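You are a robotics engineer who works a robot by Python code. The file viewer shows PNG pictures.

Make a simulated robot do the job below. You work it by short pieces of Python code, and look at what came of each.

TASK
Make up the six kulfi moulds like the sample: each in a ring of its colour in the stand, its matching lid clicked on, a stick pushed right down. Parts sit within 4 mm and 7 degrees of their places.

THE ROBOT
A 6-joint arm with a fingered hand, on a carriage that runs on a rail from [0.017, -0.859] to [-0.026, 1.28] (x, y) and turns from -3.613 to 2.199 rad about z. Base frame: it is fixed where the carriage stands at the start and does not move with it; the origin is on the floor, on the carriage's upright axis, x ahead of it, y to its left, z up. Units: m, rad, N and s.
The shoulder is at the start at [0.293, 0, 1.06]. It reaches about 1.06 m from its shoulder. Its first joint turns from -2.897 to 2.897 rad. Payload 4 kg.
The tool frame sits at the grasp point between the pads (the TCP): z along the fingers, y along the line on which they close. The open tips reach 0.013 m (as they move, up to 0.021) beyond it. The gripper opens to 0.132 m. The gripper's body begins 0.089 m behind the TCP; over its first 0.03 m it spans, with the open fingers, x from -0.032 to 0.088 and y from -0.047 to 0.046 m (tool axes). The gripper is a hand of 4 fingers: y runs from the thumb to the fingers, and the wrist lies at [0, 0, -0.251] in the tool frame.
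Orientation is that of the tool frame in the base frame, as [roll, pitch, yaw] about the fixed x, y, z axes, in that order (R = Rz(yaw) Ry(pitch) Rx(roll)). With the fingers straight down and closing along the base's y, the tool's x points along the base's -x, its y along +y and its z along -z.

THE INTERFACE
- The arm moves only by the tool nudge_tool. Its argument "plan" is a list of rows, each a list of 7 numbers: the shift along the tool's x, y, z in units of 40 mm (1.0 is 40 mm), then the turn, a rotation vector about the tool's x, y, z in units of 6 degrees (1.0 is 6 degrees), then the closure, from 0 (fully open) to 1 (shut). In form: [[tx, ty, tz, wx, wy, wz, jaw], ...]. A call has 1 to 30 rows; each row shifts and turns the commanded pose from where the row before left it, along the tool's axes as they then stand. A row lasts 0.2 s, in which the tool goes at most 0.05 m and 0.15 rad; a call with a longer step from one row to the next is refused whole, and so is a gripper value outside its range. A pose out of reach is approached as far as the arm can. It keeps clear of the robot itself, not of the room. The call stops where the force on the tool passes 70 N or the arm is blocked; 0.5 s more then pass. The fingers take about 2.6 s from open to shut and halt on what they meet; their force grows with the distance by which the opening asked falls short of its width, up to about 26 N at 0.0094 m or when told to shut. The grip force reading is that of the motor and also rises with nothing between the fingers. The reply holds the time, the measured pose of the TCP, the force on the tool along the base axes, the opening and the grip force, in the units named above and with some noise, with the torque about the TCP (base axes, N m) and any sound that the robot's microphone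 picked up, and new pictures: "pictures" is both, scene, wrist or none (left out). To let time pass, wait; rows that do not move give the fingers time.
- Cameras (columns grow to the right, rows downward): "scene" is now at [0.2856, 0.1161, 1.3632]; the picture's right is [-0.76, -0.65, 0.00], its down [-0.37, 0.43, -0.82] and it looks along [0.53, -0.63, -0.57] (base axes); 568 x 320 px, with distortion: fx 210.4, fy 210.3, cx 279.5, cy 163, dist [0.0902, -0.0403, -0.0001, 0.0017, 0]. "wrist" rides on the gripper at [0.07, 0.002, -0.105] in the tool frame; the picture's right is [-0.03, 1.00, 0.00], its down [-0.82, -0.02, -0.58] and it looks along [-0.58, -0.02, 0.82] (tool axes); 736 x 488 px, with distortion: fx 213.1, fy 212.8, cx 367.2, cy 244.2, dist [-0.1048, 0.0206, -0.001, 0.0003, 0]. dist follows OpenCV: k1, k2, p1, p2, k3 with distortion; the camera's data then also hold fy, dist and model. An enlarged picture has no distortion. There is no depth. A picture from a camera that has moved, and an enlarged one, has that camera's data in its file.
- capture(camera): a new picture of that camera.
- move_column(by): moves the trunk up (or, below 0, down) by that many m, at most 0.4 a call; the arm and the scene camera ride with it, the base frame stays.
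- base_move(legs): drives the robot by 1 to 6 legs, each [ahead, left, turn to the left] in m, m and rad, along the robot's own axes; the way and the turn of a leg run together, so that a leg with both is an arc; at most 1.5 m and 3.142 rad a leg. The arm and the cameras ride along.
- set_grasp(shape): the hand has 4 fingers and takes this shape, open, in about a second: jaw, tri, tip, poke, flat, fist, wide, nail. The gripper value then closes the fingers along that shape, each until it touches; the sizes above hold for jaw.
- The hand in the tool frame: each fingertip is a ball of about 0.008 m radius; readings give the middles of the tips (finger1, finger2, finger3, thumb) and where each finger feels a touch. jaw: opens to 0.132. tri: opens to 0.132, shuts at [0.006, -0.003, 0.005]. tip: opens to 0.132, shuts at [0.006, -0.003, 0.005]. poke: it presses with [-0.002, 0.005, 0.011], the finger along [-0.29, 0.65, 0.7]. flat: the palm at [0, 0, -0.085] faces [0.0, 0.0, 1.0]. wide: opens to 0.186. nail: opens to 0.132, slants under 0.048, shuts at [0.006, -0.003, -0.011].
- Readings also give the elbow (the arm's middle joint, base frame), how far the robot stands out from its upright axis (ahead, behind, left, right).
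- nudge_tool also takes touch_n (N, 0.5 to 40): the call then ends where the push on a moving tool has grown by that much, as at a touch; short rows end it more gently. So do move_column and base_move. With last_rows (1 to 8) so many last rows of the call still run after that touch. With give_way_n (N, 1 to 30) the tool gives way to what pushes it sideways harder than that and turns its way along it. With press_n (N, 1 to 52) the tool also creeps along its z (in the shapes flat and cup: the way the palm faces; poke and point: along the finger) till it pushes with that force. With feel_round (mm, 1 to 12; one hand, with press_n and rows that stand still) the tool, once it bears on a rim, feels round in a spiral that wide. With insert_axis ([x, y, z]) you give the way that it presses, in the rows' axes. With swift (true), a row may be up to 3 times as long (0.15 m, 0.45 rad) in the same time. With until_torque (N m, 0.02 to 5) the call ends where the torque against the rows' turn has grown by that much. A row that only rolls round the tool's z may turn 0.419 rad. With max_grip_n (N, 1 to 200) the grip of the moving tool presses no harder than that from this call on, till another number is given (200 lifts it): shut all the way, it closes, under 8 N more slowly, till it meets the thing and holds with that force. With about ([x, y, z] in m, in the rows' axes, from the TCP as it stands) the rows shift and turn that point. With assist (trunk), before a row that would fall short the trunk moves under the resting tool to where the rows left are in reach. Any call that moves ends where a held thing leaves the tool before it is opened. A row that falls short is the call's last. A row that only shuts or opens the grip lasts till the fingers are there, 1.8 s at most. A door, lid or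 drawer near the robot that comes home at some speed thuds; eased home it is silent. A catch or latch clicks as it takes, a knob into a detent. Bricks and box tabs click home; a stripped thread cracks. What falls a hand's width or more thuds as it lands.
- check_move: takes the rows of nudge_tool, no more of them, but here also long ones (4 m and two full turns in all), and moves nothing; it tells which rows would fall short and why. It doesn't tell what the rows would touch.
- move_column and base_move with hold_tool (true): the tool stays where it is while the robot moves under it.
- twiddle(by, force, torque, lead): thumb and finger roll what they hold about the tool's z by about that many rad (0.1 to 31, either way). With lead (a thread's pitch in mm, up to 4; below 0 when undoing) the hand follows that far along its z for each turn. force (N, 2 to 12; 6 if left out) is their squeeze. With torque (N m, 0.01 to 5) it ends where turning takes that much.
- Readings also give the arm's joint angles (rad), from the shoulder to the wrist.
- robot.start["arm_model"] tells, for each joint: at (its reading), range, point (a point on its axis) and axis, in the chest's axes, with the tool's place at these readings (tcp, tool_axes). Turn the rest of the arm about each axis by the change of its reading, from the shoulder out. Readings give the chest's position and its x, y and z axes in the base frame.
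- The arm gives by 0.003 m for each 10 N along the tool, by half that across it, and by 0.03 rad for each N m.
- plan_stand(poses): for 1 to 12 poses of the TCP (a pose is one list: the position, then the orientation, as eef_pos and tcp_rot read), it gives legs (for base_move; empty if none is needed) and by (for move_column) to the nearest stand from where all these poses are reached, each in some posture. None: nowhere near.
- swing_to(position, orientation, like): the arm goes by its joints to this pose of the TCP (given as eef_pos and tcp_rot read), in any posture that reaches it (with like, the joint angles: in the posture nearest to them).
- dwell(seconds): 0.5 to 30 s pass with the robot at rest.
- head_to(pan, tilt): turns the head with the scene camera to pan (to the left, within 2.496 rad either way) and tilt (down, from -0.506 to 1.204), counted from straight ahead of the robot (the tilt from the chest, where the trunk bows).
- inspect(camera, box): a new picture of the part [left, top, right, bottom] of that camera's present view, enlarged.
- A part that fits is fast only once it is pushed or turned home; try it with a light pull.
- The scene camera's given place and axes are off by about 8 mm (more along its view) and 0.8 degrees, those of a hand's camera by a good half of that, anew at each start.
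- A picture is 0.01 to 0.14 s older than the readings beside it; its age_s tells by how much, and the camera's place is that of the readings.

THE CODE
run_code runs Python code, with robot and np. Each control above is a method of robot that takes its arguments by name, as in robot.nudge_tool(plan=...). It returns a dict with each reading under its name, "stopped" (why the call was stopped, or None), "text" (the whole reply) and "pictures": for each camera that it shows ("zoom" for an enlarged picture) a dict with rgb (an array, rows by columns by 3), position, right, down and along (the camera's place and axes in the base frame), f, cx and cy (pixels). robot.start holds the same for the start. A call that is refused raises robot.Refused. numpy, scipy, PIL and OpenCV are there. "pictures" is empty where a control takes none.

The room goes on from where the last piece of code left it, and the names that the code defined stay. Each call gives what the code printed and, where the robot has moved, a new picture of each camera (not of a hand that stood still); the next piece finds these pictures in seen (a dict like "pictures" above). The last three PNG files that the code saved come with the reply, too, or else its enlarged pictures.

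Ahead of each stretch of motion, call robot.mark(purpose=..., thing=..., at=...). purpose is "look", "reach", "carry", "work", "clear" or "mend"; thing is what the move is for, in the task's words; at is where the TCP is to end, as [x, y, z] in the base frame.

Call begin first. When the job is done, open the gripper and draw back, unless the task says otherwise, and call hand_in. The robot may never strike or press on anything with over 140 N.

Request:
begin()

```text
The code runs in /workdir/runs/start0.
clock: 0.0
eef_pos: [0.1816, -0.3918, 1.1737]
tcp_rot: [-3.141, 0.0, -3.141]
force: [-0.7, 0.4, 0.2]
moment: [0.03, -0.04, -0.01]
width: 0.1322
grip_force: 0.0
shape: jaw
fingertips: [[0.0173, 0.0743, 0.0047], [-0.0185, 0.0738, 0.0048], [-0.0177, -0.0752, 0.0054], [0.0178, -0.0743, 0.0054]]
joint angles: [1.848, -0.014, 0.0, 1.848, 0.0, 1.307, 2.866]
elbow: [0.2835, -0.0337, 1.4853]
trunk travel left (down, up): [-0.375, 0.253]
robot x, y, heading: [-0.0037, -0.0008, 0.002]
stands out: [0.393, 0.3, 1.513, 1.092]
chest position: [0.2934, 0.0, 1.0595]
chest axes: [[1.0, 0.0, 0.0], [0.0, 1.0, 0.0], [0.0, 0.0, 1.0]]
head pan, tilt: [-0.869, 0.604]
at 0 s; pictures: scene, wrist
```

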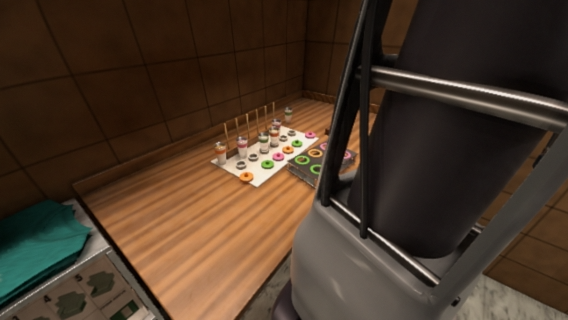

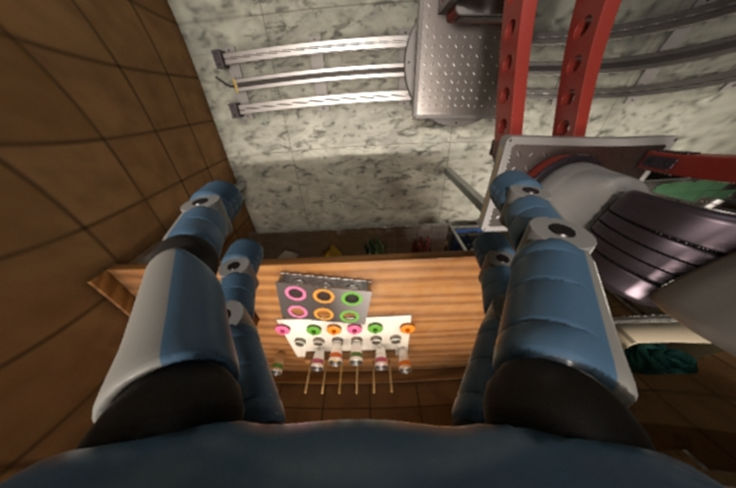

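```python
print(robot.start.keys())
print(robot.start['arm_model'])
for k,v in robot.start['pictures'].items():
    print(k,{a:b for a,b in v.items() if a!='rgb'})
r=robot.inspect(camera='scene',box=[200,90,370,200])
print(r['text'])
print({a:b for a,b in r['pictures']['zoom'].items() if a!='rgb'}, r['pictures']['zoom']['rgb'].shape)
r2=robot.inspect(camera='wrist',box=[255,260,435,400])
print(r2['pictures']['zoom']['rgb'].shape)
```

```text
dict_keys(['stopped', 'text', 'clock', 'eef_pos', 'tcp_rot', 'force', 'moment', 'width', 'grip_force', 'shape', 'fingertips', 'joint angles', 'elbow', 'trunk travel left (down, up)', 'robot x, y, heading', 'stands out', 'chest position', 'chest axes', 'head pan, tilt', 'pictures', 'arm_model'])
{'at': [1.84761, -0.01379, 0.0, 1.84761, -0.00035, 1.3076, 2.86548], 'range': [[-2.86234, 2.86234], [-1.46608, 2.05949], [0.0, 0.0], [0.03491, 2.56563], [-2.86234, 2.86234], [-2.00713, 2.00713], [-3.00197, 3.00197]], 'point': [[0.0, 0.0, -0.1625], [0.0, 0.0, 0.0], [0.0005, 0.0017, 0.1272], [-0.0093, -0.0329, 0.4245], [-0.0439, -0.1546, 0.4319], [-0.1114, -0.3921, 0.3655], [-0.1114, -0.3921, 0.2955]], 'axis': [[0.0, 0.0, -1.0], [0.9619, -0.2733, 0.0], [0.0, 0.0, 0.0], [0.9619, -0.2733, 0.0], [-0.2639, -0.9289, -0.2599], [0.962, -0.2732, -0.0003], [-0.0004, -0.0002, -1.0]], 'slides': [False, False, False, False, False, False, False], 'tcp': [-0.1115, -0.3922, 0.1141], 'tool_axes': [[-1.0, 0.0006, 0.0004], [0.0006, 1.0, -0.0002], [-0.0004, -0.0002, -1.0]]}
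scene {'position': array([0.2856, 0.1161, 1.3632]), 'right': array([-0.7634, -0.646 ,  0.    ]), 'down': array([-0.3665,  0.4331, -0.8235]), 'along': array([ 0.5319, -0.6286, -0.5673]), 'f': 210.4, 'cx': 279.5, 'cy': 163.0, 'fy': 210.3, 'dist': array([ 0.0902, -0.0403, -0.0001,  0.0017,  0.    ]), 'model': 'radial', 'age_s': 0.037}
wrist {'position': array([ 0.1114, -0.3905,  1.2772]), 'right': array([2.410e-02, 9.997e-01, 8.000e-04]), 'down': array([ 0.816 , -0.0202,  0.5778]), 'along': array([ 0.5776, -0.0132, -0.8162]), 'f': 213.1, 'cx': 367.2, 'cy': 244.2, 'fy': 212.8, 'dist': array([-0.1048,  0.0206, -0.001 ,  0.0003,  0.    ]), 'model': 'radial', 'age_s': 0.043}
2.92 times; it has an f, cx and cy of its own
{'position': array([0.2856, 0.1161, 1.3632]), 'right': array([-0.7634, -0.646 ,  0.    ]), 'down': array([-0.3665,  0.4331, -0.8235]), 'along': array([ 0.5319, -0.6286, -0.5673]), 'f': 615.2, 'cx': 268.8, 'cy': 211.2, 'age_s': 0.037} (319, 568, 3)
(486, 736, 3)
at 0 s; pictures: 002_zoom.png, 003_zoom.png
```

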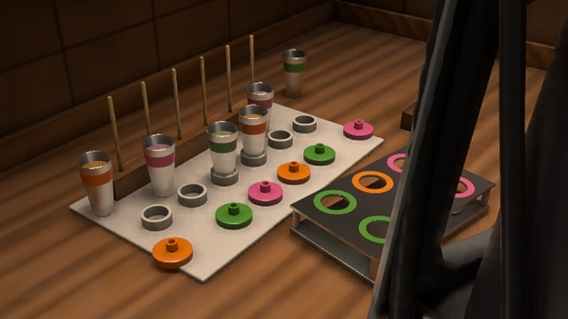

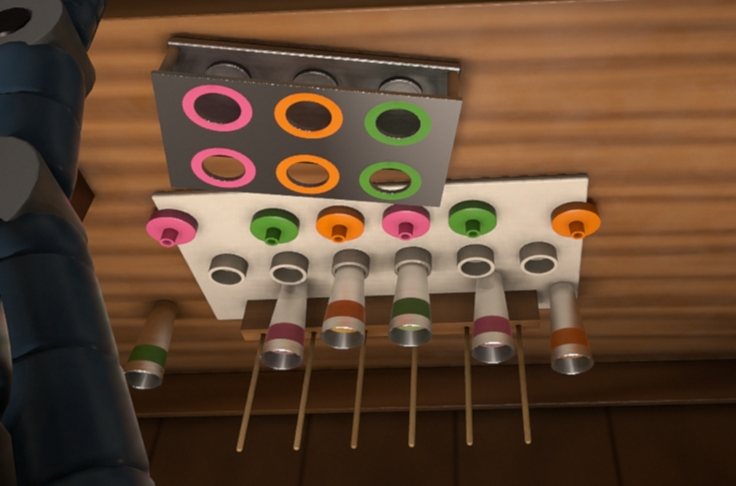

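```python
import numpy as np, cv2
from PIL import Image
from scipy.spatial.transform import Rotation as Rot
def save(p,name,scale=1):
    im=Image.fromarray(p['rgb'] if isinstance(p,dict) else p)
    if scale!=1: im=im.resize((int(im.width*scale),int(im.height*scale)),Image.LANCZOS)
    im.save(name)
Z={}
Z['s1']=robot.inspect(camera='scene',box=[205,110,295,190])['pictures']['zoom']
Z['s2']=robot.inspect(camera='scene',box=[260,95,355,150])['pictures']['zoom']
Z['s3']=robot.inspect(camera='scene',box=[280,120,375,190])['pictures']['zoom']
for k in Z: save(Z[k],k+'.png',2); print(k,Z[k]['f'],Z[k]['cx'],Z[k]['cy'],Z[k]['rgb'].shape)
```

```text
s1 843.5 400.9 211.1 (319, 568, 3)
s2 1231.5 122.8 394.1 (319, 568, 3)
s3 960.6 68.7 195.7 (319, 568, 3)
at 0 s; pictures: s1.png, s2.png, s3.png
```

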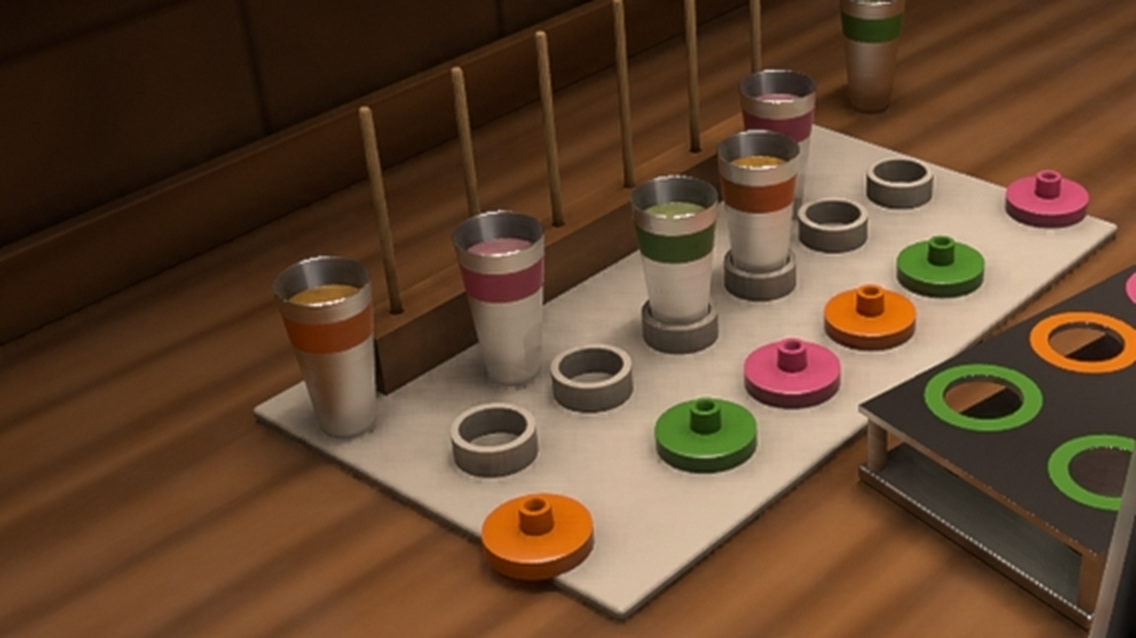

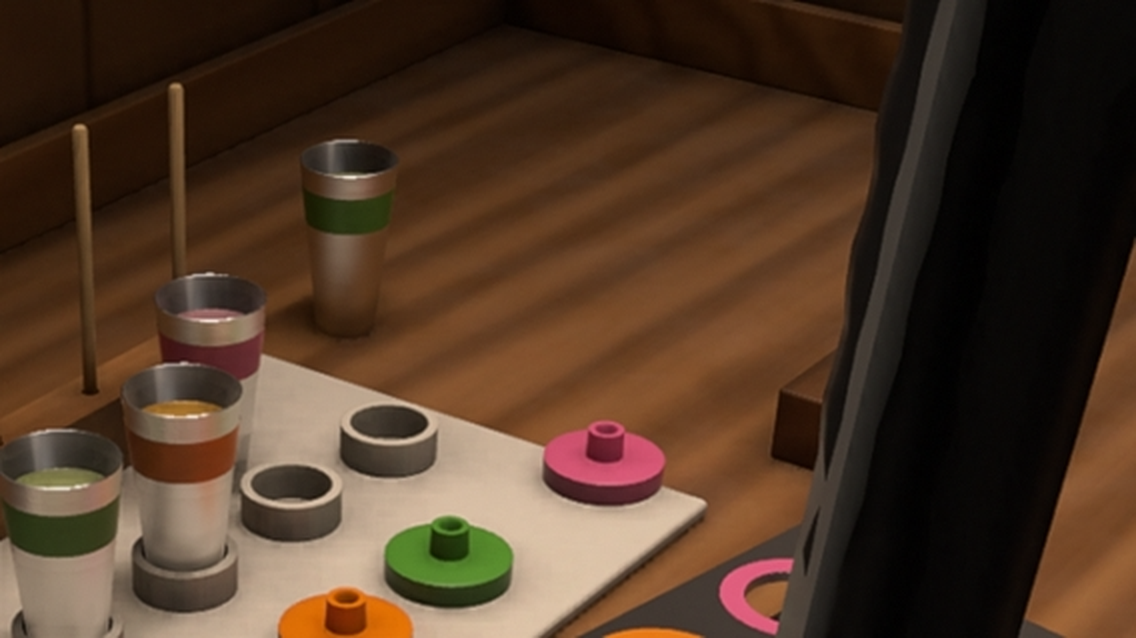

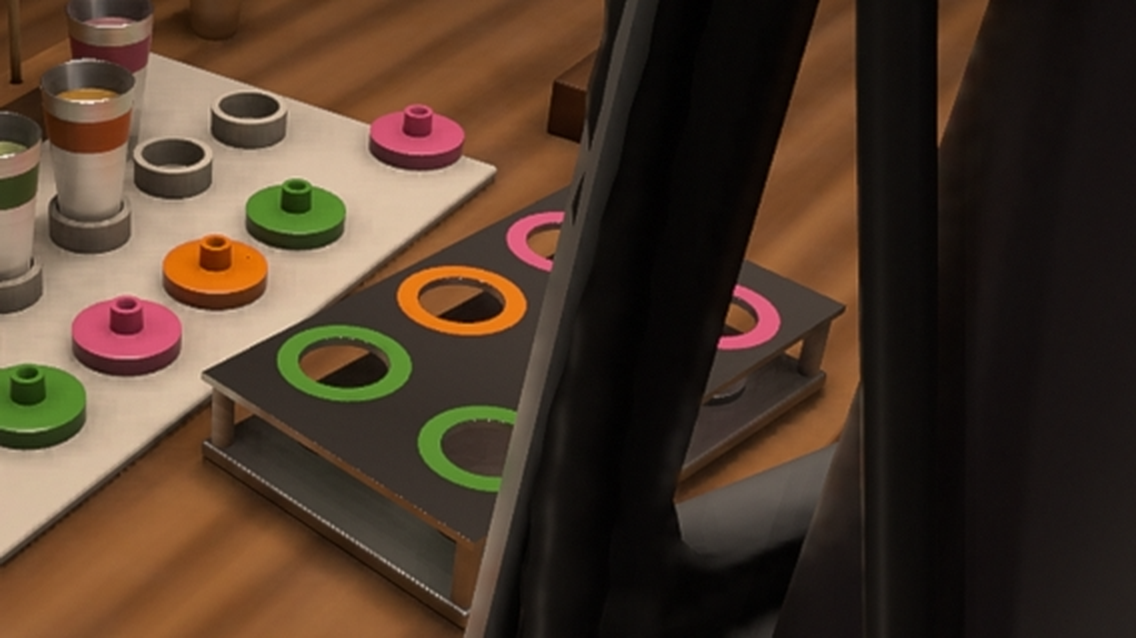

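```python
Z['w1']=robot.inspect(camera='wrist',box=[265,265,385,345])['pictures']['zoom']
Z['w2']=robot.inspect(camera='wrist',box=[265,310,365,400])['pictures']['zoom']
Z['w3']=robot.inspect(camera='wrist',box=[330,310,430,400])['pictures']['zoom']
for k in ['w1','w2','w3']: save(Z[k],k+'.png',1.5); print(k,Z[k]['f'],Z[k]['cx'],Z[k]['cy'],Z[k]['rgb'].shape)
```

```text
w1 1214.2 622.1 -118.7 (486, 736, 3)
w2 1005.0 635.1 -314.4 (486, 736, 3)
w3 1031.9 301.3 -322.8 (486, 736, 3)
at 0 s; pictures: w1.png, w2.png, w3.png
```

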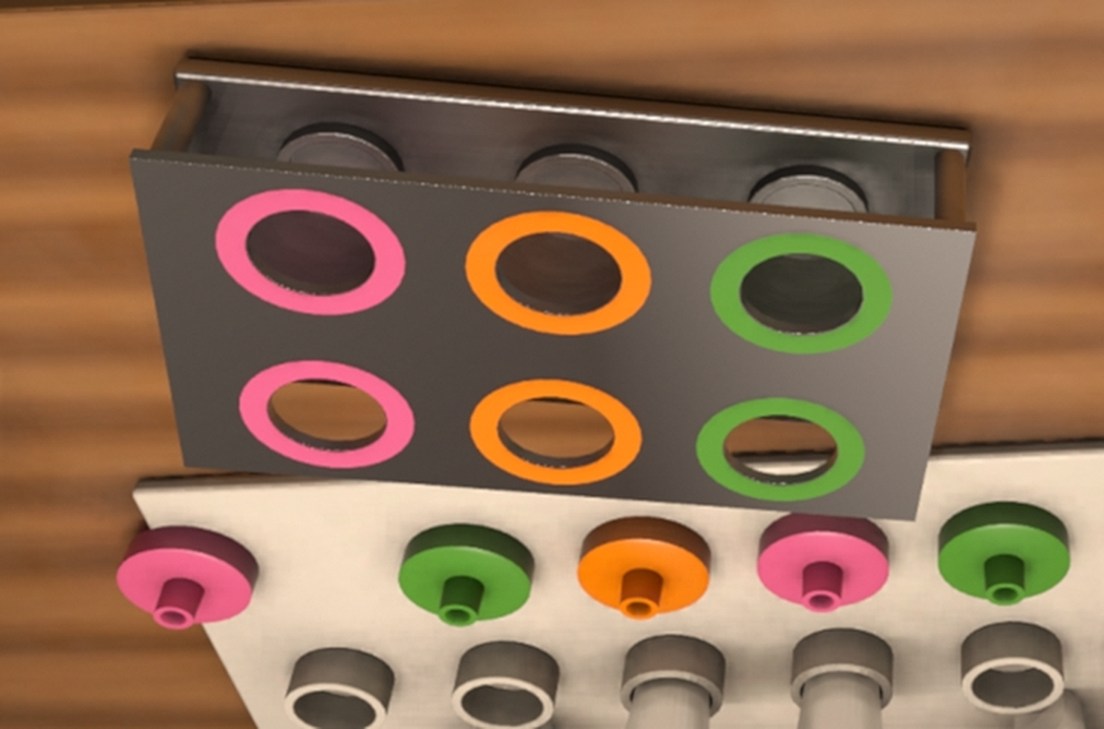

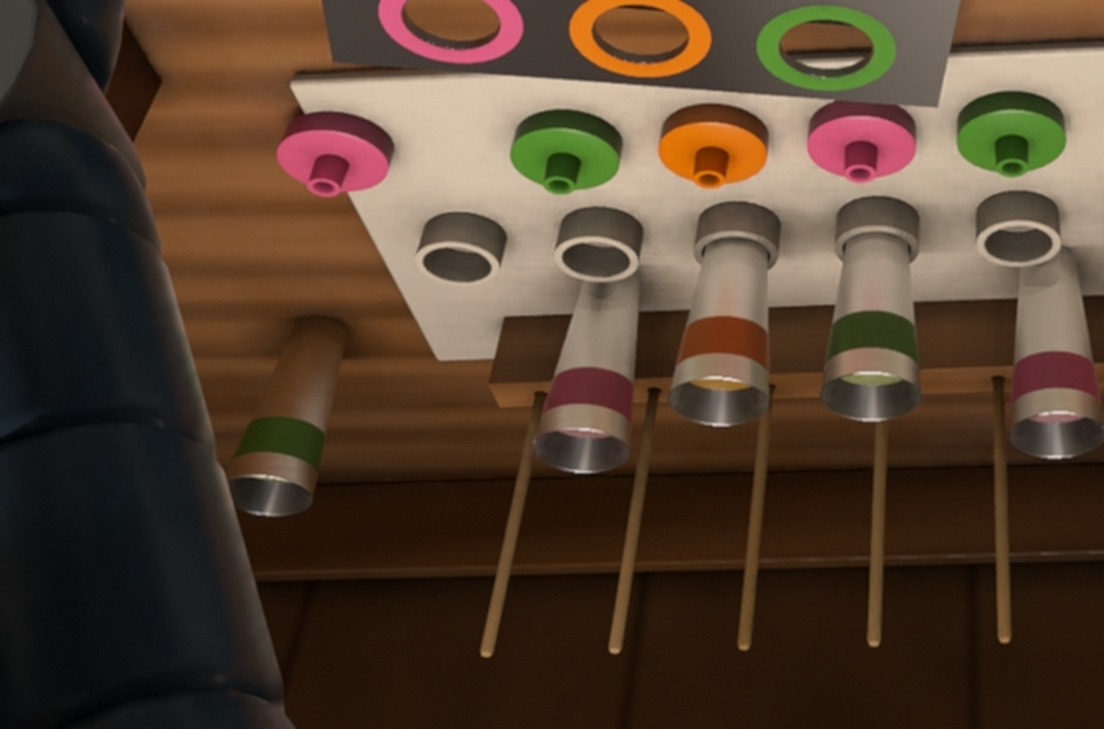

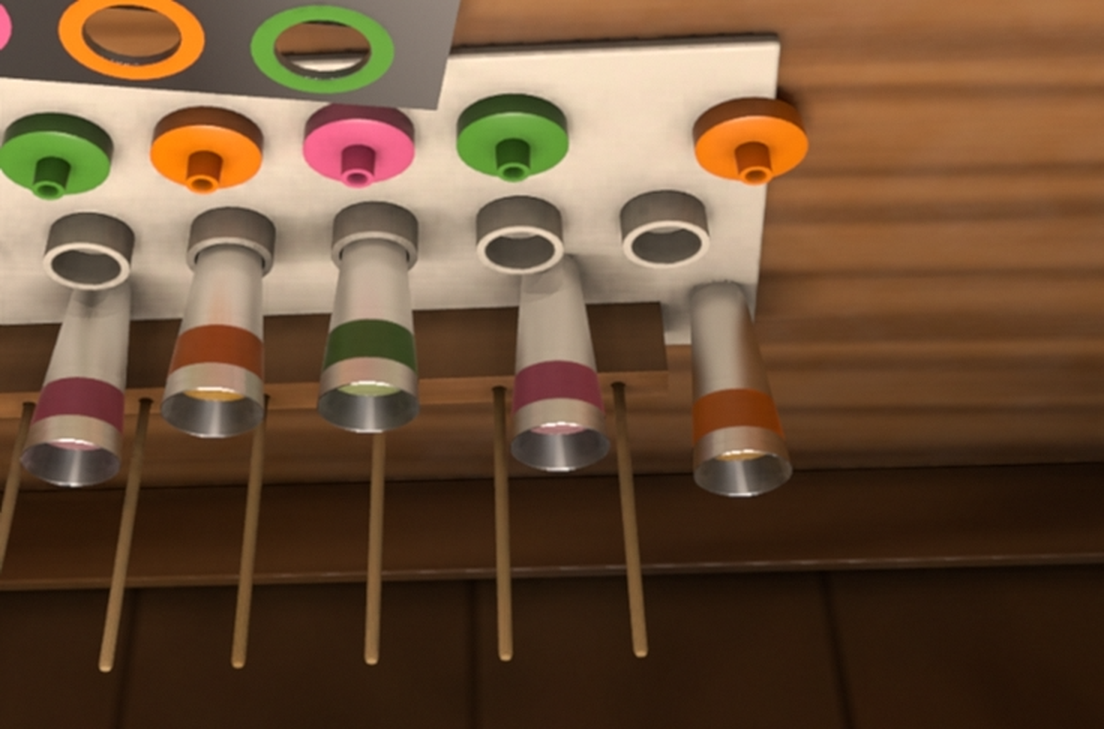

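```python
def ray(p,u,v,s=1):
    u=(u+0.5)/s-0.5; v=(v+0.5)/s-0.5
    if 'dist' in p and p.get('dist') is not None:
        K=np.array([[p['f'],0,p['cx']],[0,p.get('fy',p['f']),p['cy']],[0,0,1]])
        x,y=cv2.undistortPointsIter(np.array([[[u,v]]],float),K,np.array(p['dist']),None,None,(3,100,1e-9))[0,0]
    else:
        x=(u-p['cx'])/p['f']; y=(v-p['cy'])/p['f']
    d=x*np.array(p['right'])+y*np.array(p['down'])+np.array(p['along'])
    return np.array(p['position'],float),d/np.linalg.norm(d)
def tri(*rays):
    A=np.zeros((3,3));b=np.zeros(3)
    for o,d in rays:
        M=np.eye(3)-np.outer(d,d);A+=M;b+=M@o
    X=np.linalg.solve(A,b)
    return X,[np.linalg.norm(np.cross(X-o,d)) for o,d in rays]
def onz(r,z):
    o,d=r; return o+d*(z-o[2])/d[2]
def proj(p,X,s=1):
    X=np.atleast_2d(X)-np.array(p['position'])
    c=np.stack([X@p['right'],X@p['down'],X@p['along']],1)
    if 'dist' in p and p.get('dist') is not None:
        K=np.array([[p['f'],0,p['cx']],[0,p.get('fy',p['f']),p['cy']],[0,0,1]])
        uv=cv2.projectPoints(c,np.zeros(3),np.zeros(3),K,np.array(p['dist']))[0][:,0]
    else:
        uv=c[:,:2]/c[:,2:]*p['f']+[p['cx'],p['cy']]
    return (uv+0.5)*s-0.5
np.set_printoptions(precision=4,suppress=True,linewidth=150)
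pairs={
'lidO1 top':(('s1',535,503),('w3',756,174)),
'lidG1':(('s1',705,405),('w3',513,172)),
'lidP1':(('s1',792,346),('w3',357,178)),
'lidO2':(('s1',870,292),('w3',203,184)),
'lidG2':(('s1',941,242),('w3',48,190)),
'lidP2':(('s1',1048,176),('w2',323,186)),
'mO1 rim':(('s1',322,280),('w3',742,474)),
'mP1':(('s1',498,232),('w3',560,449)),
'mG1':(('s1',675,194),('w3',368,410)),
'mO2':(('s1',759,149),('w3',212,414)),
'mP2':(('s1',778,85),('w3',71,464)),
'mG2':(('s2',350,158),('w2',271,496)),
'st1':(('s1',365,110),('w3',641,654)),
'st2':(('s1',457,70),('w3',505,657)),
'st3':(('s1',541,33),('w3',371,661)),
'st5':(('s2',80,127),('w2',614,651)),
'st6':(('s2',176,86),('w2',486,654)),
'st1 base':(('s1',397,311),('w3',618,384)),
'ringGfar':(('s3',344,363),('w1',780,449)),
'ringOfar':(('s3',462,300),('w1',556,432)),
'standc1':(('s3',203,375),('w1',915,520)),
'standc2':(('s3',845,305),('w1',132,152)),
'trayc':(('s1',623,612),('w3',779,40)),
'trayc2':(('s1',1116,228),('w2',291,81)),
'cup1':(('s1',494,425),('w3',665,243)),
}
T0={}
for k,(a,b) in pairs.items():
    X,e=tri(ray(Z[a[0]],a[1],a[2],2),ray(Z[b[0]],b[1],b[2],1.5)); T0[k]=X
    print(k,X,np.round(e,4))
```

```text
lidO1 top [ 0.7701 -0.2712  0.8858] [0.0115 0.0115]
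lidG1 [ 0.7667 -0.3812  0.8849] [0.0112 0.0112]
lidP1 [ 0.7708 -0.4523  0.8841] [0.0111 0.0111]
lidO2 [ 0.7749 -0.5234  0.8836] [0.0112 0.0112]
lidG2 [ 0.7797 -0.596   0.8828] [0.0115 0.0115]
lidP2 [ 0.7807 -0.7098  0.8815] [0.012 0.012]
mO1 rim [ 0.9178 -0.2739  0.9481] [0.0104 0.0104]
mP1 [ 0.8895 -0.3611  0.9484] [0.0105 0.0105]
mG1 [ 0.8493 -0.4486  0.9488] [0.0108 0.0108]
mO2 [ 0.8535 -0.5199  0.9477] [0.0107 0.0107]
mP2 [ 0.9029 -0.5929  0.9474] [0.0112 0.0112]
mG2 [ 0.9679 -0.7673  0.9399] [0.0123 0.0123]
st1 [ 0.9388 -0.3272  1.013 ] [0.0098 0.0098]
st2 [ 0.943  -0.3885  1.0126] [0.0101 0.0101]
st3 [ 0.9465 -0.4496  1.0127] [0.0105 0.0105]
st5 [ 0.9548 -0.573   1.0121] [0.0107 0.0107]
st6 [ 0.9582 -0.6346  1.0119] [0.0109 0.0109]
st1 base [ 0.9389 -0.3279  0.897 ] [0.0114 0.0114]
ringGfar [ 0.6535 -0.4589  0.8993] [0.0109 0.0109]
ringOfar [ 0.6425 -0.5346  0.8992] [0.011 0.011]
standc1 [ 0.6946 -0.4135  0.8992] [0.0102 0.0102]
standc2 [ 0.5089 -0.6434  0.8975] [0.0121 0.0121]
trayc [ 0.7064 -0.2631  0.8611] [0.0116 0.0116]
trayc2 [ 0.735  -0.7216  0.8558] [0.0121 0.0121]
cup1 [ 0.8411 -0.3075  0.8779] [0.0117 0.0117]
at 0 s; pictures: none, as the robot has not moved
```

```python
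W0=robot.start['pictures']['wrist']; S0=robot.start['pictures']['scene']
for uv in [(270,261),(370,256),(470,252),(110,266),(90,282),(470,367),(330,380)]:
    print(uv,onz(ray(W0,*uv),0.857))
for uv in [(303,95),(378,112),(75,195),(230,305),(290,250),(324,133)]:
    print('s',uv,onz(ray(S0,*uv),0.857))
for uv in [(245,230),(215,130),(180,30),(330,228),(440,222)]:
    print('floor',uv,onz(ray(W0,*uv),0.0))
dn=[np.pi,0,np.pi]
poses=[[0.968,-0.767,0.93]+dn,[0.968,-0.767,1.08]+dn,[0.918,-0.274,0.93]+dn,[0.918,-0.274,1.1]+dn,[0.958,-0.635,1.12]+dn,[0.55,-0.6,0.93]+dn,[0.55,-0.6,1.12]+dn,[0.58,-0.45,0.93]+dn,[0.77,-0.27,0.87]+dn,[0.78,-0.71,0.87]+dn]
print(robot.plan_stand(poses=poses)['text'])
save(robot.inspect(camera='wrist',box=[420,0,736,330])['pictures']['zoom'],'a.png',1.5)
save(robot.inspect(camera='wrist',box=[80,200,300,400])['pictures']['zoom'],'b.png',1.5)
```

```text
(270, 261) [ 0.4567 -0.6534  0.857 ]
(370, 256) [ 0.4454 -0.3911  0.857 ]
(470, 252) [ 0.4397 -0.1363  0.857 ]
(110, 266) [ 0.4718 -1.1753  0.857 ]
(90, 282) [ 0.5397 -1.3055  0.857 ]
(470, 367) [1.1064 0.0535 0.857 ]
(330, 380) [ 1.2085 -0.5962  0.857 ]
s (303, 95) [ 1.2271 -1.2814  0.857 ]
s (378, 112) [ 0.6525 -1.2808  0.857 ]
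s (75, 195) [1.1618 0.1428 0.857 ]
s (230, 305) [0.4993 0.0255 0.857 ]
s (290, 250) [ 0.479  -0.1549  0.857 ]
s (324, 133) [ 0.7614 -0.8115  0.857 ]
floor (245, 230) [ 0.8677 -1.2943  0.    ]
floor (215, 130) [ 0.2043 -1.2517  0.    ]
floor (180, 30) [-0.2238 -1.2517  0.    ]
floor (330, 228) [ 0.87   -0.6678  0.    ]
floor (440, 222) [0.8393 0.0973 0.    ]
legs: None
by: None
at 0 s; pictures: scene, wrist, a.png, b.png
```

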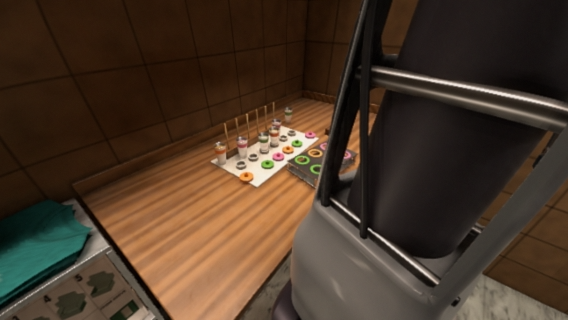

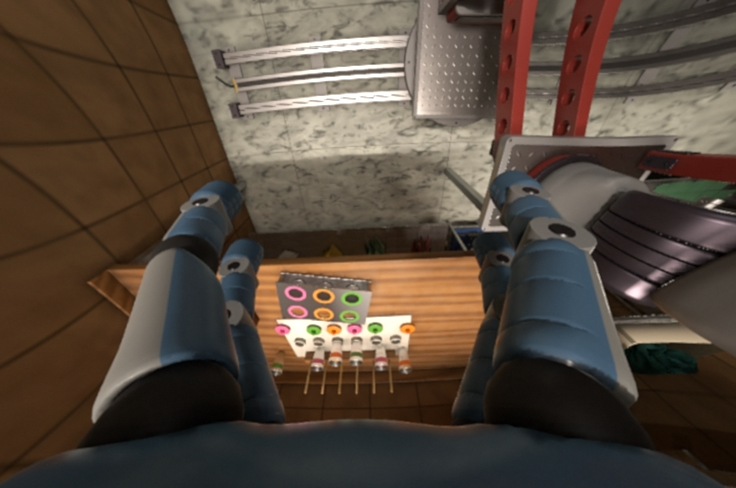

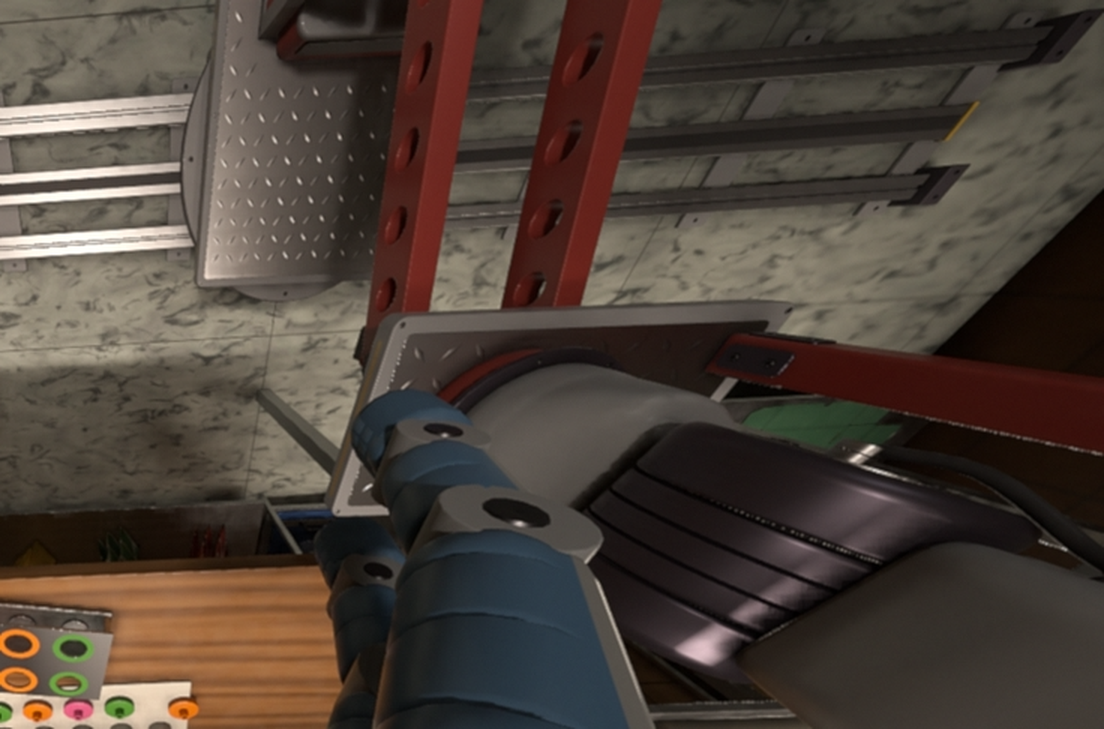

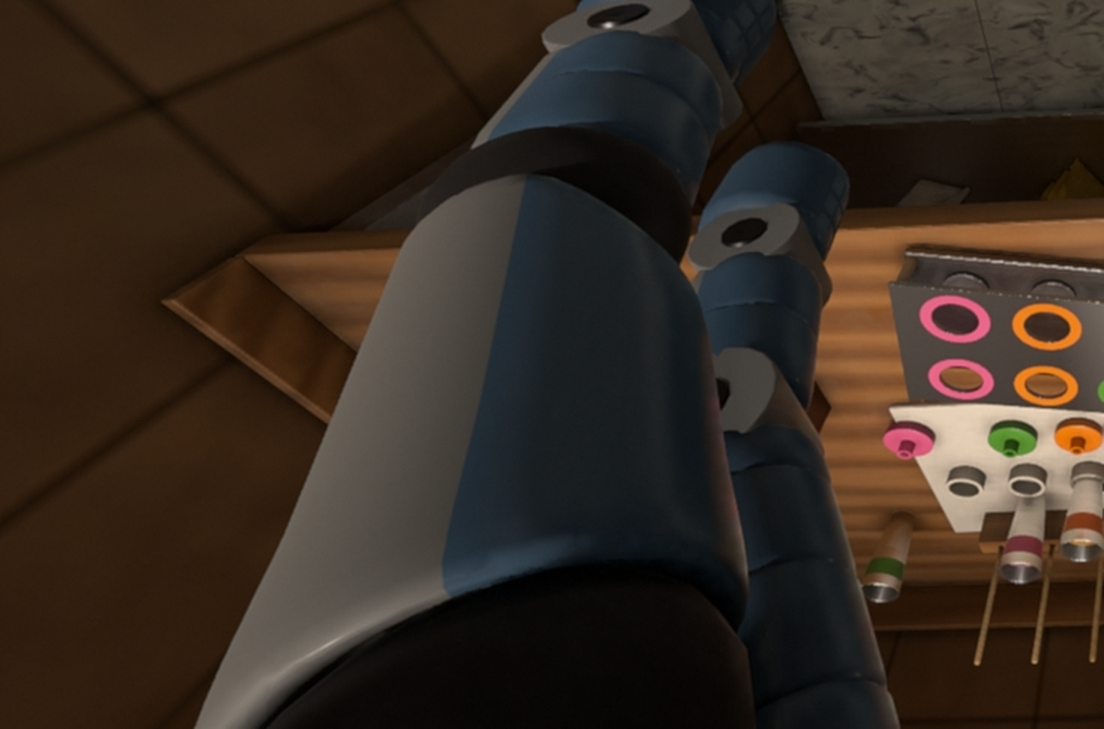

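```python
AM=robot.start['arm_model']
from scipy.optimize import least_squares
def fk(q):
    R=np.eye(3);t=np.zeros(3);pts=[]
    for i in range(7):
        a=np.array(AM['axis'][i]);p=np.array(AM['point'][i])
        pts.append(R@p+t)
        if np.linalg.norm(a)<.5: continue
        Ri=Rot.from_rotvec(a/np.linalg.norm(a)*(q[i]-AM['at'][i])).as_matrix()
        ti=p-Ri@p
        t=R@ti+t;R=R@Ri
    return R@np.array(AM['tcp'])+t, R@np.array(AM['tool_axes']).T, pts
def Rdown(yaw=0): # yaw deg about base z from default
    return Rot.from_euler('z',yaw,degrees=True).as_matrix()@np.diag([-1.,1,-1])
def ik(p,R,q0=None):
    q0=np.array(q0 if q0 is not None else [0,0.3,0,1.5,0,1.3,1.0])
    idx=[0,1,3,4,5,6]
    def f(x):
        q=np.zeros(7);q[idx]=x
        P,RR,_=fk(q); return np.r_[P-p,0.2*Rot.from_matrix(RR@R.T).as_rotvec()]
    rg=np.array(AM['range'])[idx]
    s=least_squares(f,q0[idx],bounds=(rg[:,0],rg[:,1]))
    q=np.zeros(7);q[idx]=s.x
    return q,np.linalg.norm(s.fun)
for x in [0.2,0.25,0.3,0.35,0.6,0.7,0.73,0.76,0.79]:
    for z in [-0.2,-0.13,0.06]:
        q,e=ik(np.array([x,0,z]),Rdown())
        print(x,z,q,round(e,4))
for p in poses:
    print(p[:3],robot.plan_stand(poses=[p])['text'].replace('\n',' '))
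```

```text
0.2 -0.2 [-0.0002  0.2722  0.      2.5656 -0.      0.5496 -1.5705] 0.0651
0.2 -0.13 [-0.0002 -0.0074  0.      2.5656 -0.      0.7647 -1.5705] 0.0508
0.2 0.06 [-0.0002 -0.5038  0.      2.3921 -0.      1.2534 -1.5706] 0.0
0.25 -0.2 [-0.0002  0.2652  0.      2.5656 -0.0001  0.4383 -1.5706] 0.0332
0.25 -0.13 [-0.0002  0.0158  0.      2.5656 -0.      0.6334 -1.5706] 0.0197
0.25 0.06 [-0.0002 -0.3674  0.      2.3086 -0.      1.2005 -1.5706] 0.0
0.3 -0.2 [-0.0001  0.2699  0.      2.5656 -0.0001  0.3138 -1.5706] 0.002
0.3 -0.13 [-0.0001  0.0676  0.      2.5214 -0.      0.5527 -1.5707] 0.0
0.3 0.06 [-0.0001 -0.2395  0.      2.2118 -0.      1.1694 -1.5707] 0.0
0.35 -0.2 [-0.0001  0.334   0.      2.4379 -0.0001  0.3698 -1.5707] 0.0
0.35 -0.13 [-0.0001  0.1625  0.      2.391  -0.      0.5882 -1.5707] 0.0
0.35 0.06 [-0.0001 -0.1184  0.      2.1028 -0.      1.1573 -1.5707] 0.0
0.6 -0.2 [-0.0001  0.7183  0.      1.6517 -0.      0.7717 -1.5707] 0.0
0.6 -0.13 [-0.0001  0.6211  0.      1.6138 -0.      0.9068 -1.5707] 0.0
0.6 0.06 [-0.0001  0.4633  0.      1.3464 -0.      1.332  -1.5707] 0.0
0.7 -0.2 [-0.0001  0.9264  0.      1.2209 -0.      0.9944 -1.5707] 0.0
0.7 -0.13 [-0.0001  0.8486  0.      1.1762 -0.      1.1169 -1.5707] 0.0
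0.7 0.06 [-0.0001  0.7688  0.      0.8169  0.      1.556  -1.5707] 0.0
0.73 -0.2 [-0.0001  1.0059  0.      1.0555 -0.      1.0803 -1.5707] 0.0
0.73 -0.13 [-0.0001  0.9351  0.      1.0045 -0.      1.2021 -1.5707] 0.0
0.73 0.06 [-0.0001  0.9229  0.      0.5207  0.      1.6981 -1.5707] 0.0
0.76 -0.2 [-0.0001  1.1034  0.      0.8522 -0.      1.1862 -1.5707] 0.0
0.76 -0.13 [-0.0001  1.0427  0.      0.7875 -0.      1.3115 -1.5707] 0.0
0.76 0.06 [-0.0001  1.083   0.      0.2005  0.      1.8151 -1.5707] 0.0113
0.79 -0.2 [-0.0001  1.2473  0.      0.5502 -0.      1.3442 -1.5707] 0.0
0.79 -0.13 [-0.0001  1.2232  0.      0.4152 -0.      1.5033 -1.5707] 0.0
0.79 0.06 [-0.0001  1.0904  0.      0.2005  0.      1.7386 -1.5707] 0.0291
[0.968, -0.767, 0.93] legs: [[0.0141, -0.6975, 0.0]] by: 0.0
[0.968, -0.767, 1.08] legs: [[0.0137, -0.6747, 0.0]] by: 0.0
[0.918, -0.274, 0.93] legs: [[0.0032, -0.1575, 0.0]] by: 0.0
[0.918, -0.274, 1.1] legs: [[0.0042, -0.2052, 0.0]] by: 0.0
[0.958, -0.635, 1.12] legs: [[0.0108, -0.5324, 0.0]] by: 0.0
[0.55, -0.6, 0.93] legs: [[0.0011, -0.0553, 0.0]] by: 0.0
[0.55, -0.6, 1.12] legs: [[0.0015, -0.075, 0.0]] by: 0.1
[0.58, -0.45, 0.93] legs: [] by: 0.0
[0.77, -0.27, 0.87] legs: [] by: 0.0
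[0.78, -0.71, 0.87] legs: [[0.0059, -0.2908, 0.0]] by: 0.0
at 0 s; pictures: scene, wrist
```

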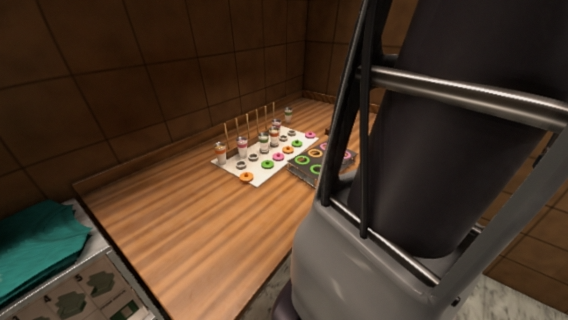

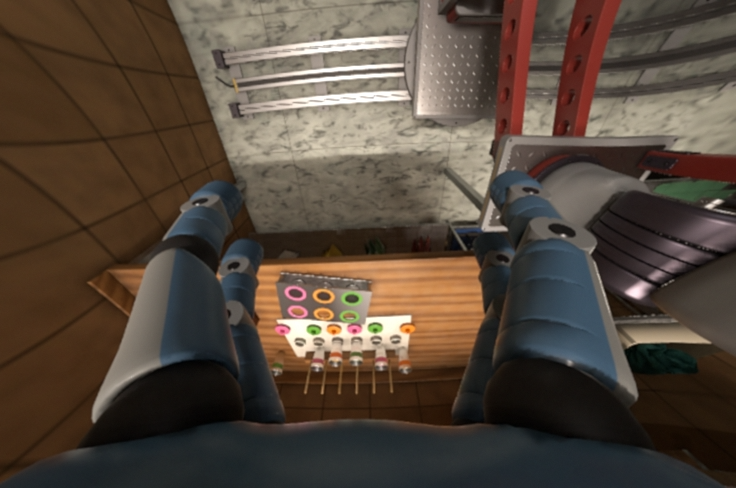

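```python
def Rof(r): return Rot.from_euler('xyz',r['tcp_rot']).as_matrix()
def rows_between(p0,R0,p1,R1,n,jaw):
    rows=[];p=np.array(p0,float);R=R0.copy()
    rv=Rot.from_matrix(R0.T@R1).as_rotvec()
    for i in range(1,n+1):
        pn=np.array(p0)+(np.array(p1)-p0)*i/n; Rn=R0@Rot.from_rotvec(rv*i/n).as_matrix()
        rows.append(list(R.T@(pn-p)/0.04)+list(np.degrees(Rot.from_matrix(R.T@Rn).as_rotvec())/6)+[jaw])
        p,R=pn,Rn
    return rows
st=robot.start
p0=np.array(st['eef_pos']);R0=Rof(st)
sh=np.array([0.2934,0,1.0595]); shn=np.array([0.305,-0.60,0.98])
way=[(np.array([0.55,-0.3,1.2]),Rdown(90)),(np.array([0.7,0,1.2]),Rdown(180))]
for P in [(0.561,-0.6,1.06),(0.561,-0.6,0.93),(0.561,-0.6,1.12),(0.918,-0.274,1.05),(0.918,-0.274,0.93),(0.939,-0.327,1.06),(0.968,-0.767,1.05),(0.968,-0.767,0.93),(0.77,-0.27,0.865),(0.583,-0.448,0.93)]:
    way.append((np.array(P)-shn+sh,Rdown(180)))
rows=[];p,R=p0,R0
for a,b in way:
    rows+=rows_between(p,R,a,b,1,0);p,R=a,b
print(robot.check_move(plan=rows[:9])['text'])
rows2=rows[:2]+rows_between(way[1][0],way[1][1],way[8][0],way[8][1],1,0)+rows[9:]
print(robot.check_move(plan=rows2)['text'])
```

```text
every row is in reach
fingertips at the last pose, as now bent (base frame): [[0.974, -0.242, 1.124], [0.938, -0.242, 1.124], [0.939, -0.094, 1.124], [0.975, -0.094, 1.124]]
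every row is in reach
fingertips at the last pose, as now bent (base frame): [[0.59, 0.077, 1.005], [0.554, 0.077, 1.005], [0.554, 0.225, 1.005], [0.59, 0.225, 1.005]]
at 0 s; pictures: scene, wrist
```

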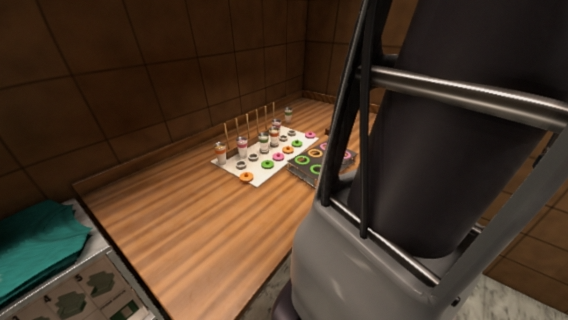

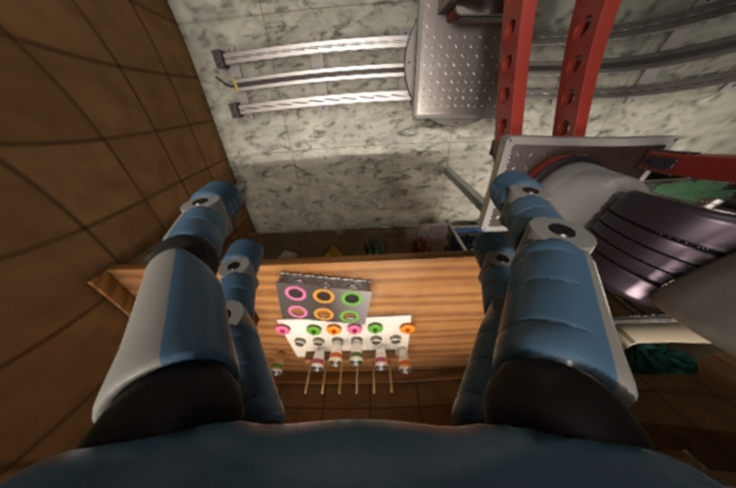

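```python
robot.mark(purpose='reach',thing='kulfi moulds',at=[0.194,-0.99,1.094])
r=robot.base_move(legs=[[0.012,-0.6,0]]); print(r['text'])
r=robot.move_column(by=-0.08); print(r['text'])
r=robot.head_to(pan=-0.2,tilt=0.66); print(r['text'])
cur=r
```

```text
clock: 3.5
eef_pos: [0.1869, -1.0112, 1.1728]
tcp_rot: [-3.141, 0.001, 3.126]
force: [0.1, -0.3, -0.1]
moment: [-0.01, -0.04, -0.01]
width: 0.1322
grip_force: 0.1
shape: jaw
fingertips: [[0.0173, 0.0743, 0.0047], [-0.0185, 0.0738, 0.0048], [-0.0177, -0.0752, 0.0054], [0.0178, -0.0743, 0.0054]]
joint angles: [1.848, -0.014, 0.0, 1.847, 0.0, 1.307, 2.866]
elbow: [0.2946, -0.6582, 1.4839]
trunk travel left (down, up): [-0.375, 0.253]
robot x, y, heading: [0.0137, -0.6189, -0.013]
stands out: [0.393, 0.3, 2.131, 0.477]
chest position: [0.3055, -0.6209, 1.0593]
chest axes: [[0.9999, -0.0171, 0.0], [0.0171, 0.9999, 0.0], [0.0, 0.0, 1.0]]
head pan, tilt: [-0.869, 0.604]
clock: 5.1
eef_pos: [0.1867, -1.0121, 1.0951]
tcp_rot: [-3.141, 0.001, 3.126]
force: [0.3, 0.5, 0.0]
moment: [0.05, -0.02, 0.01]
width: 0.1322
grip_force: 0.0
shape: jaw
fingertips: [[0.0173, 0.0743, 0.0047], [-0.0185, 0.0738, 0.0048], [-0.0177, -0.0752, 0.0054], [0.0178, -0.0743, 0.0054]]
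joint angles: [1.895, 0.0, 0.0, 1.834, 0.0, 1.307, 2.817]
elbow: [0.3148, -0.6604, 1.4066]
trunk travel left (down, up): [-0.295, 0.333]
robot x, y, heading: [0.0137, -0.6193, -0.013]
stands out: [0.413, 0.3, 2.131, 0.477]
chest position: [0.3251, -0.6229, 0.982]
chest axes: [[0.9999, -0.0172, 0.0], [0.0172, 0.9999, 0.0], [0.0, 0.0, 1.0]]
head pan, tilt: [-0.869, 0.604]
clock: 6.5
eef_pos: [0.1869, -1.0121, 1.0947]
tcp_rot: [-3.141, 0.001, 3.126]
force: [-0.6, -0.3, 0.0]
moment: [-0.02, -0.02, -0.03]
width: 0.1322
grip_force: 0.0
shape: jaw
fingertips: [[0.0173, 0.0743, 0.0047], [-0.0185, 0.0738, 0.0048], [-0.0177, -0.0752, 0.0054], [0.0178, -0.0743, 0.0054]]
joint angles: [1.895, 0.0, 0.0, 1.836, 0.0, 1.307, 2.819]
elbow: [0.3148, -0.6604, 1.4066]
trunk travel left (down, up): [-0.295, 0.333]
robot x, y, heading: [0.0137, -0.6193, -0.013]
stands out: [0.413, 0.3, 2.131, 0.477]
chest position: [0.3252, -0.6229, 0.9821]
chest axes: [[0.9999, -0.0172, 0.0], [0.0172, 0.9999, 0.0], [0.0, 0.0, 1.0]]
head pan, tilt: [-0.199, 0.658]
at 7 s; pictures: scene, wrist
```

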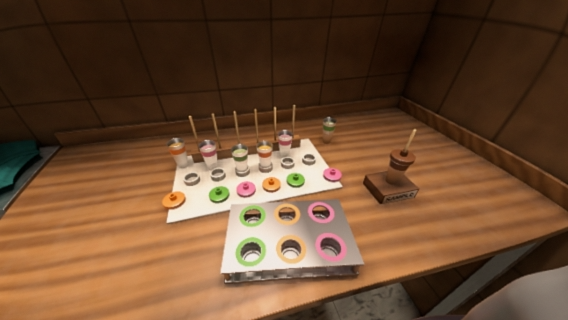

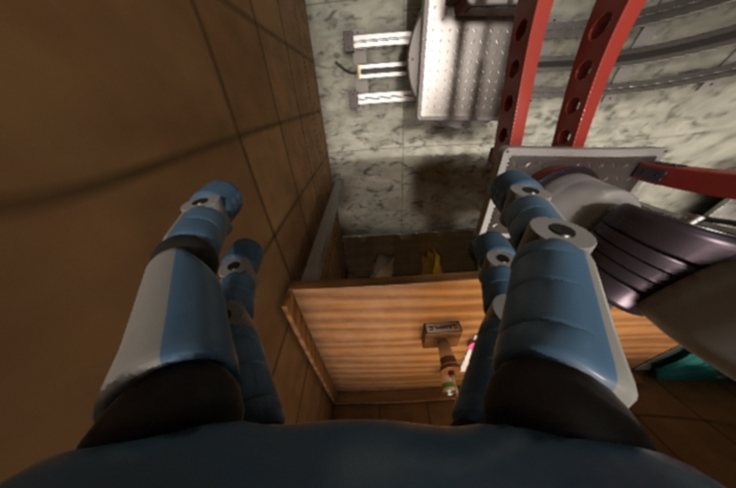

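```python
def zoom(cam,box): 
    r=robot.inspect(camera=cam,box=[int(round(b)) for b in box]); p=r['pictures']['zoom']; p['cam']=cam; return p
Z['t_sample']=zoom('scene',[345,120,445,210])
Z['t_stand']=zoom('scene',[210,190,375,290])
Z['t_left']=zoom('scene',[155,105,260,225])
Z['t_mid']=zoom('scene',[225,100,350,200])
for k in ['t_sample','t_stand','t_mid']: save(Z[k],k+'.png',2); print(k,Z[k]['f'],Z[k]['cx'],Z[k]['cy'],Z[k]['position'])
```

```text
t_sample 755.6 -117.3 152.4 [ 0.3514 -0.4516  1.279 ]
t_stand 690.5 243.3 -87.0 [ 0.3514 -0.4516  1.279 ]
t_mid 675.3 259.1 200.7 [ 0.3514 -0.4516  1.279 ]
at 7 s; pictures: t_sample.png, t_stand.png, t_mid.png
```

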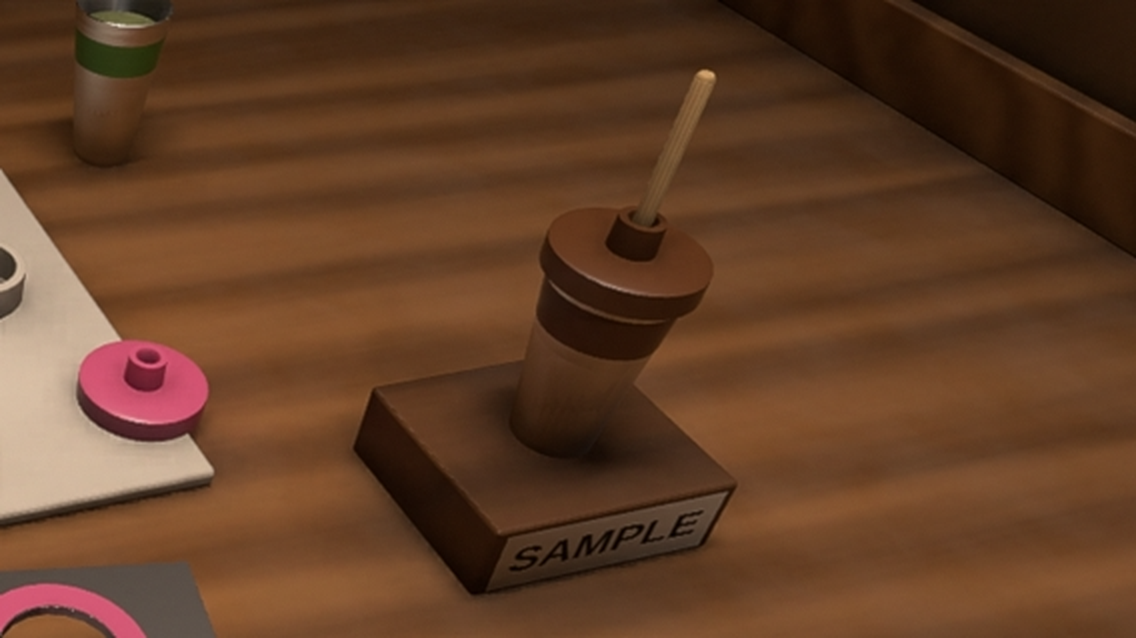

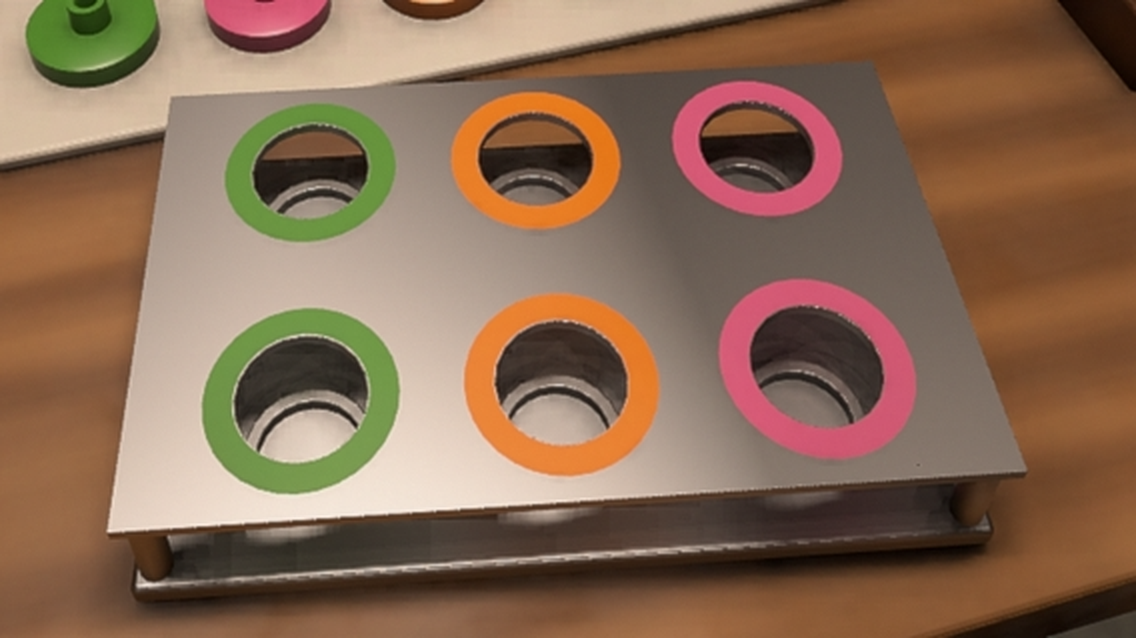

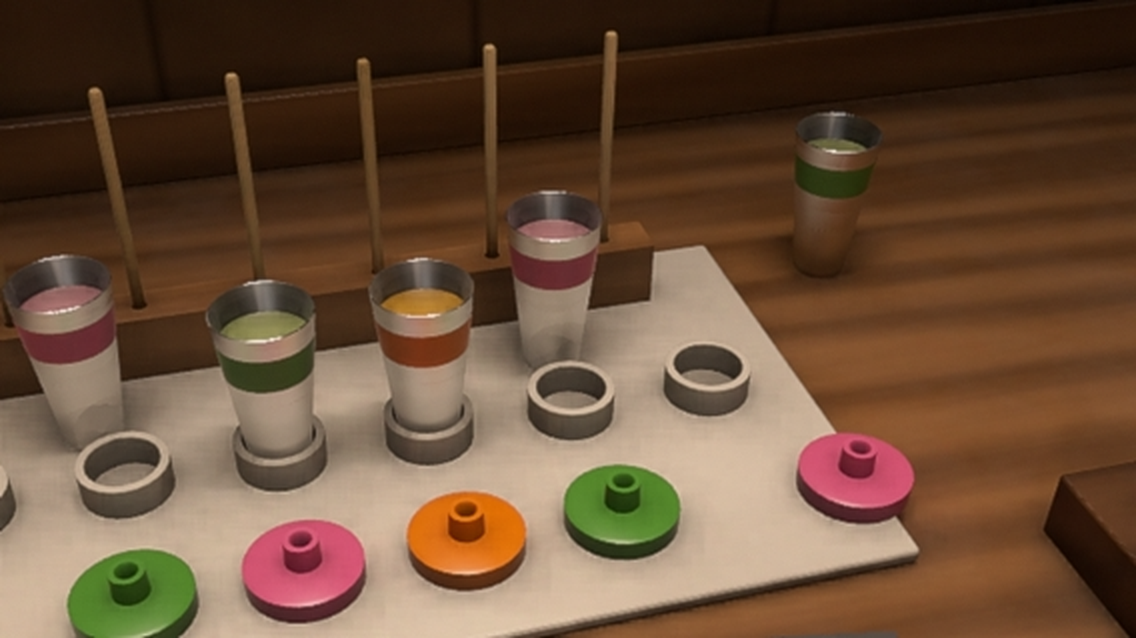

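```python
def zoom_at(cam,ref,X,size):
    "zoom centred on 3D point X; size = metres of height of view"
    uv=proj(ref,np.array(X))[0]; d=np.dot(np.array(X)-ref['position'],ref['along'])
    H,Wd=ref['rgb'].shape[:2]
    h=max(size/d*ref['f'],H/6.0); w=h*Wd/H
    l=np.clip(uv[0]-w/2,0,Wd-w); t=np.clip(uv[1]-h/2,0,H-h)
    return zoom(cam,[l,t,l+w,t+h])
S1=robot.capture(camera='scene')['pictures']['scene']
VS1=[]
for t in [98,140,182,228]:
    for l in [155,215,275,335]:
        VS1.append(zoom('scene',[l,t,l+96,t+54]))
print([round(p['f']) for p in VS1]); print(np.array([p['position'] for p in VS1]).std(0), np.array([p['along'] for p in VS1]).std(0))
rs=[robot.capture(camera='wrist') for i in range(6)]
print(rs[0].keys())
print(np.array([r['pictures']['wrist']['position'] for r in rs]), np.array([r['pictures']['wrist']['along'] for r in rs]))
Z['w_sample']=zoom('wrist',[400,310,510,405]); save(Z['w_sample'],'a.png',1.5)
Z['s_sample']=zoom('scene',[355,125,450,195]); save(Z['s_sample'],'b.png',2)
save(VS1[4],'c.png',2)
```

```text
[1252, 1253, 1252, 1254, 1246, 1246, 1246, 1254, 1252, 1253, 1252, 1254, 1266, 1261, 1272, 1260]
[0. 0. 0.] [0. 0. 0.]
dict_keys(['stopped', 'text', 'taken', 'pictures'])
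[[ 0.1163 -1.0084  1.198 ]
 [ 0.1163 -1.0084  1.198 ]
 [ 0.1163 -1.0084  1.198 ]
 [ 0.1163 -1.0084  1.198 ]
 [ 0.1163 -1.0084  1.198 ]
 [ 0.1163 -1.0084  1.198 ]] [[ 0.5769 -0.0239 -0.8165]
 [ 0.5769 -0.0239 -0.8165]
 [ 0.5769 -0.0239 -0.8165]
 [ 0.5769 -0.0239 -0.8165]
 [ 0.5769 -0.0239 -0.8165]
 [ 0.5769 -0.0239 -0.8165]]
at 7 s; pictures: a.png, b.png, c.png
```

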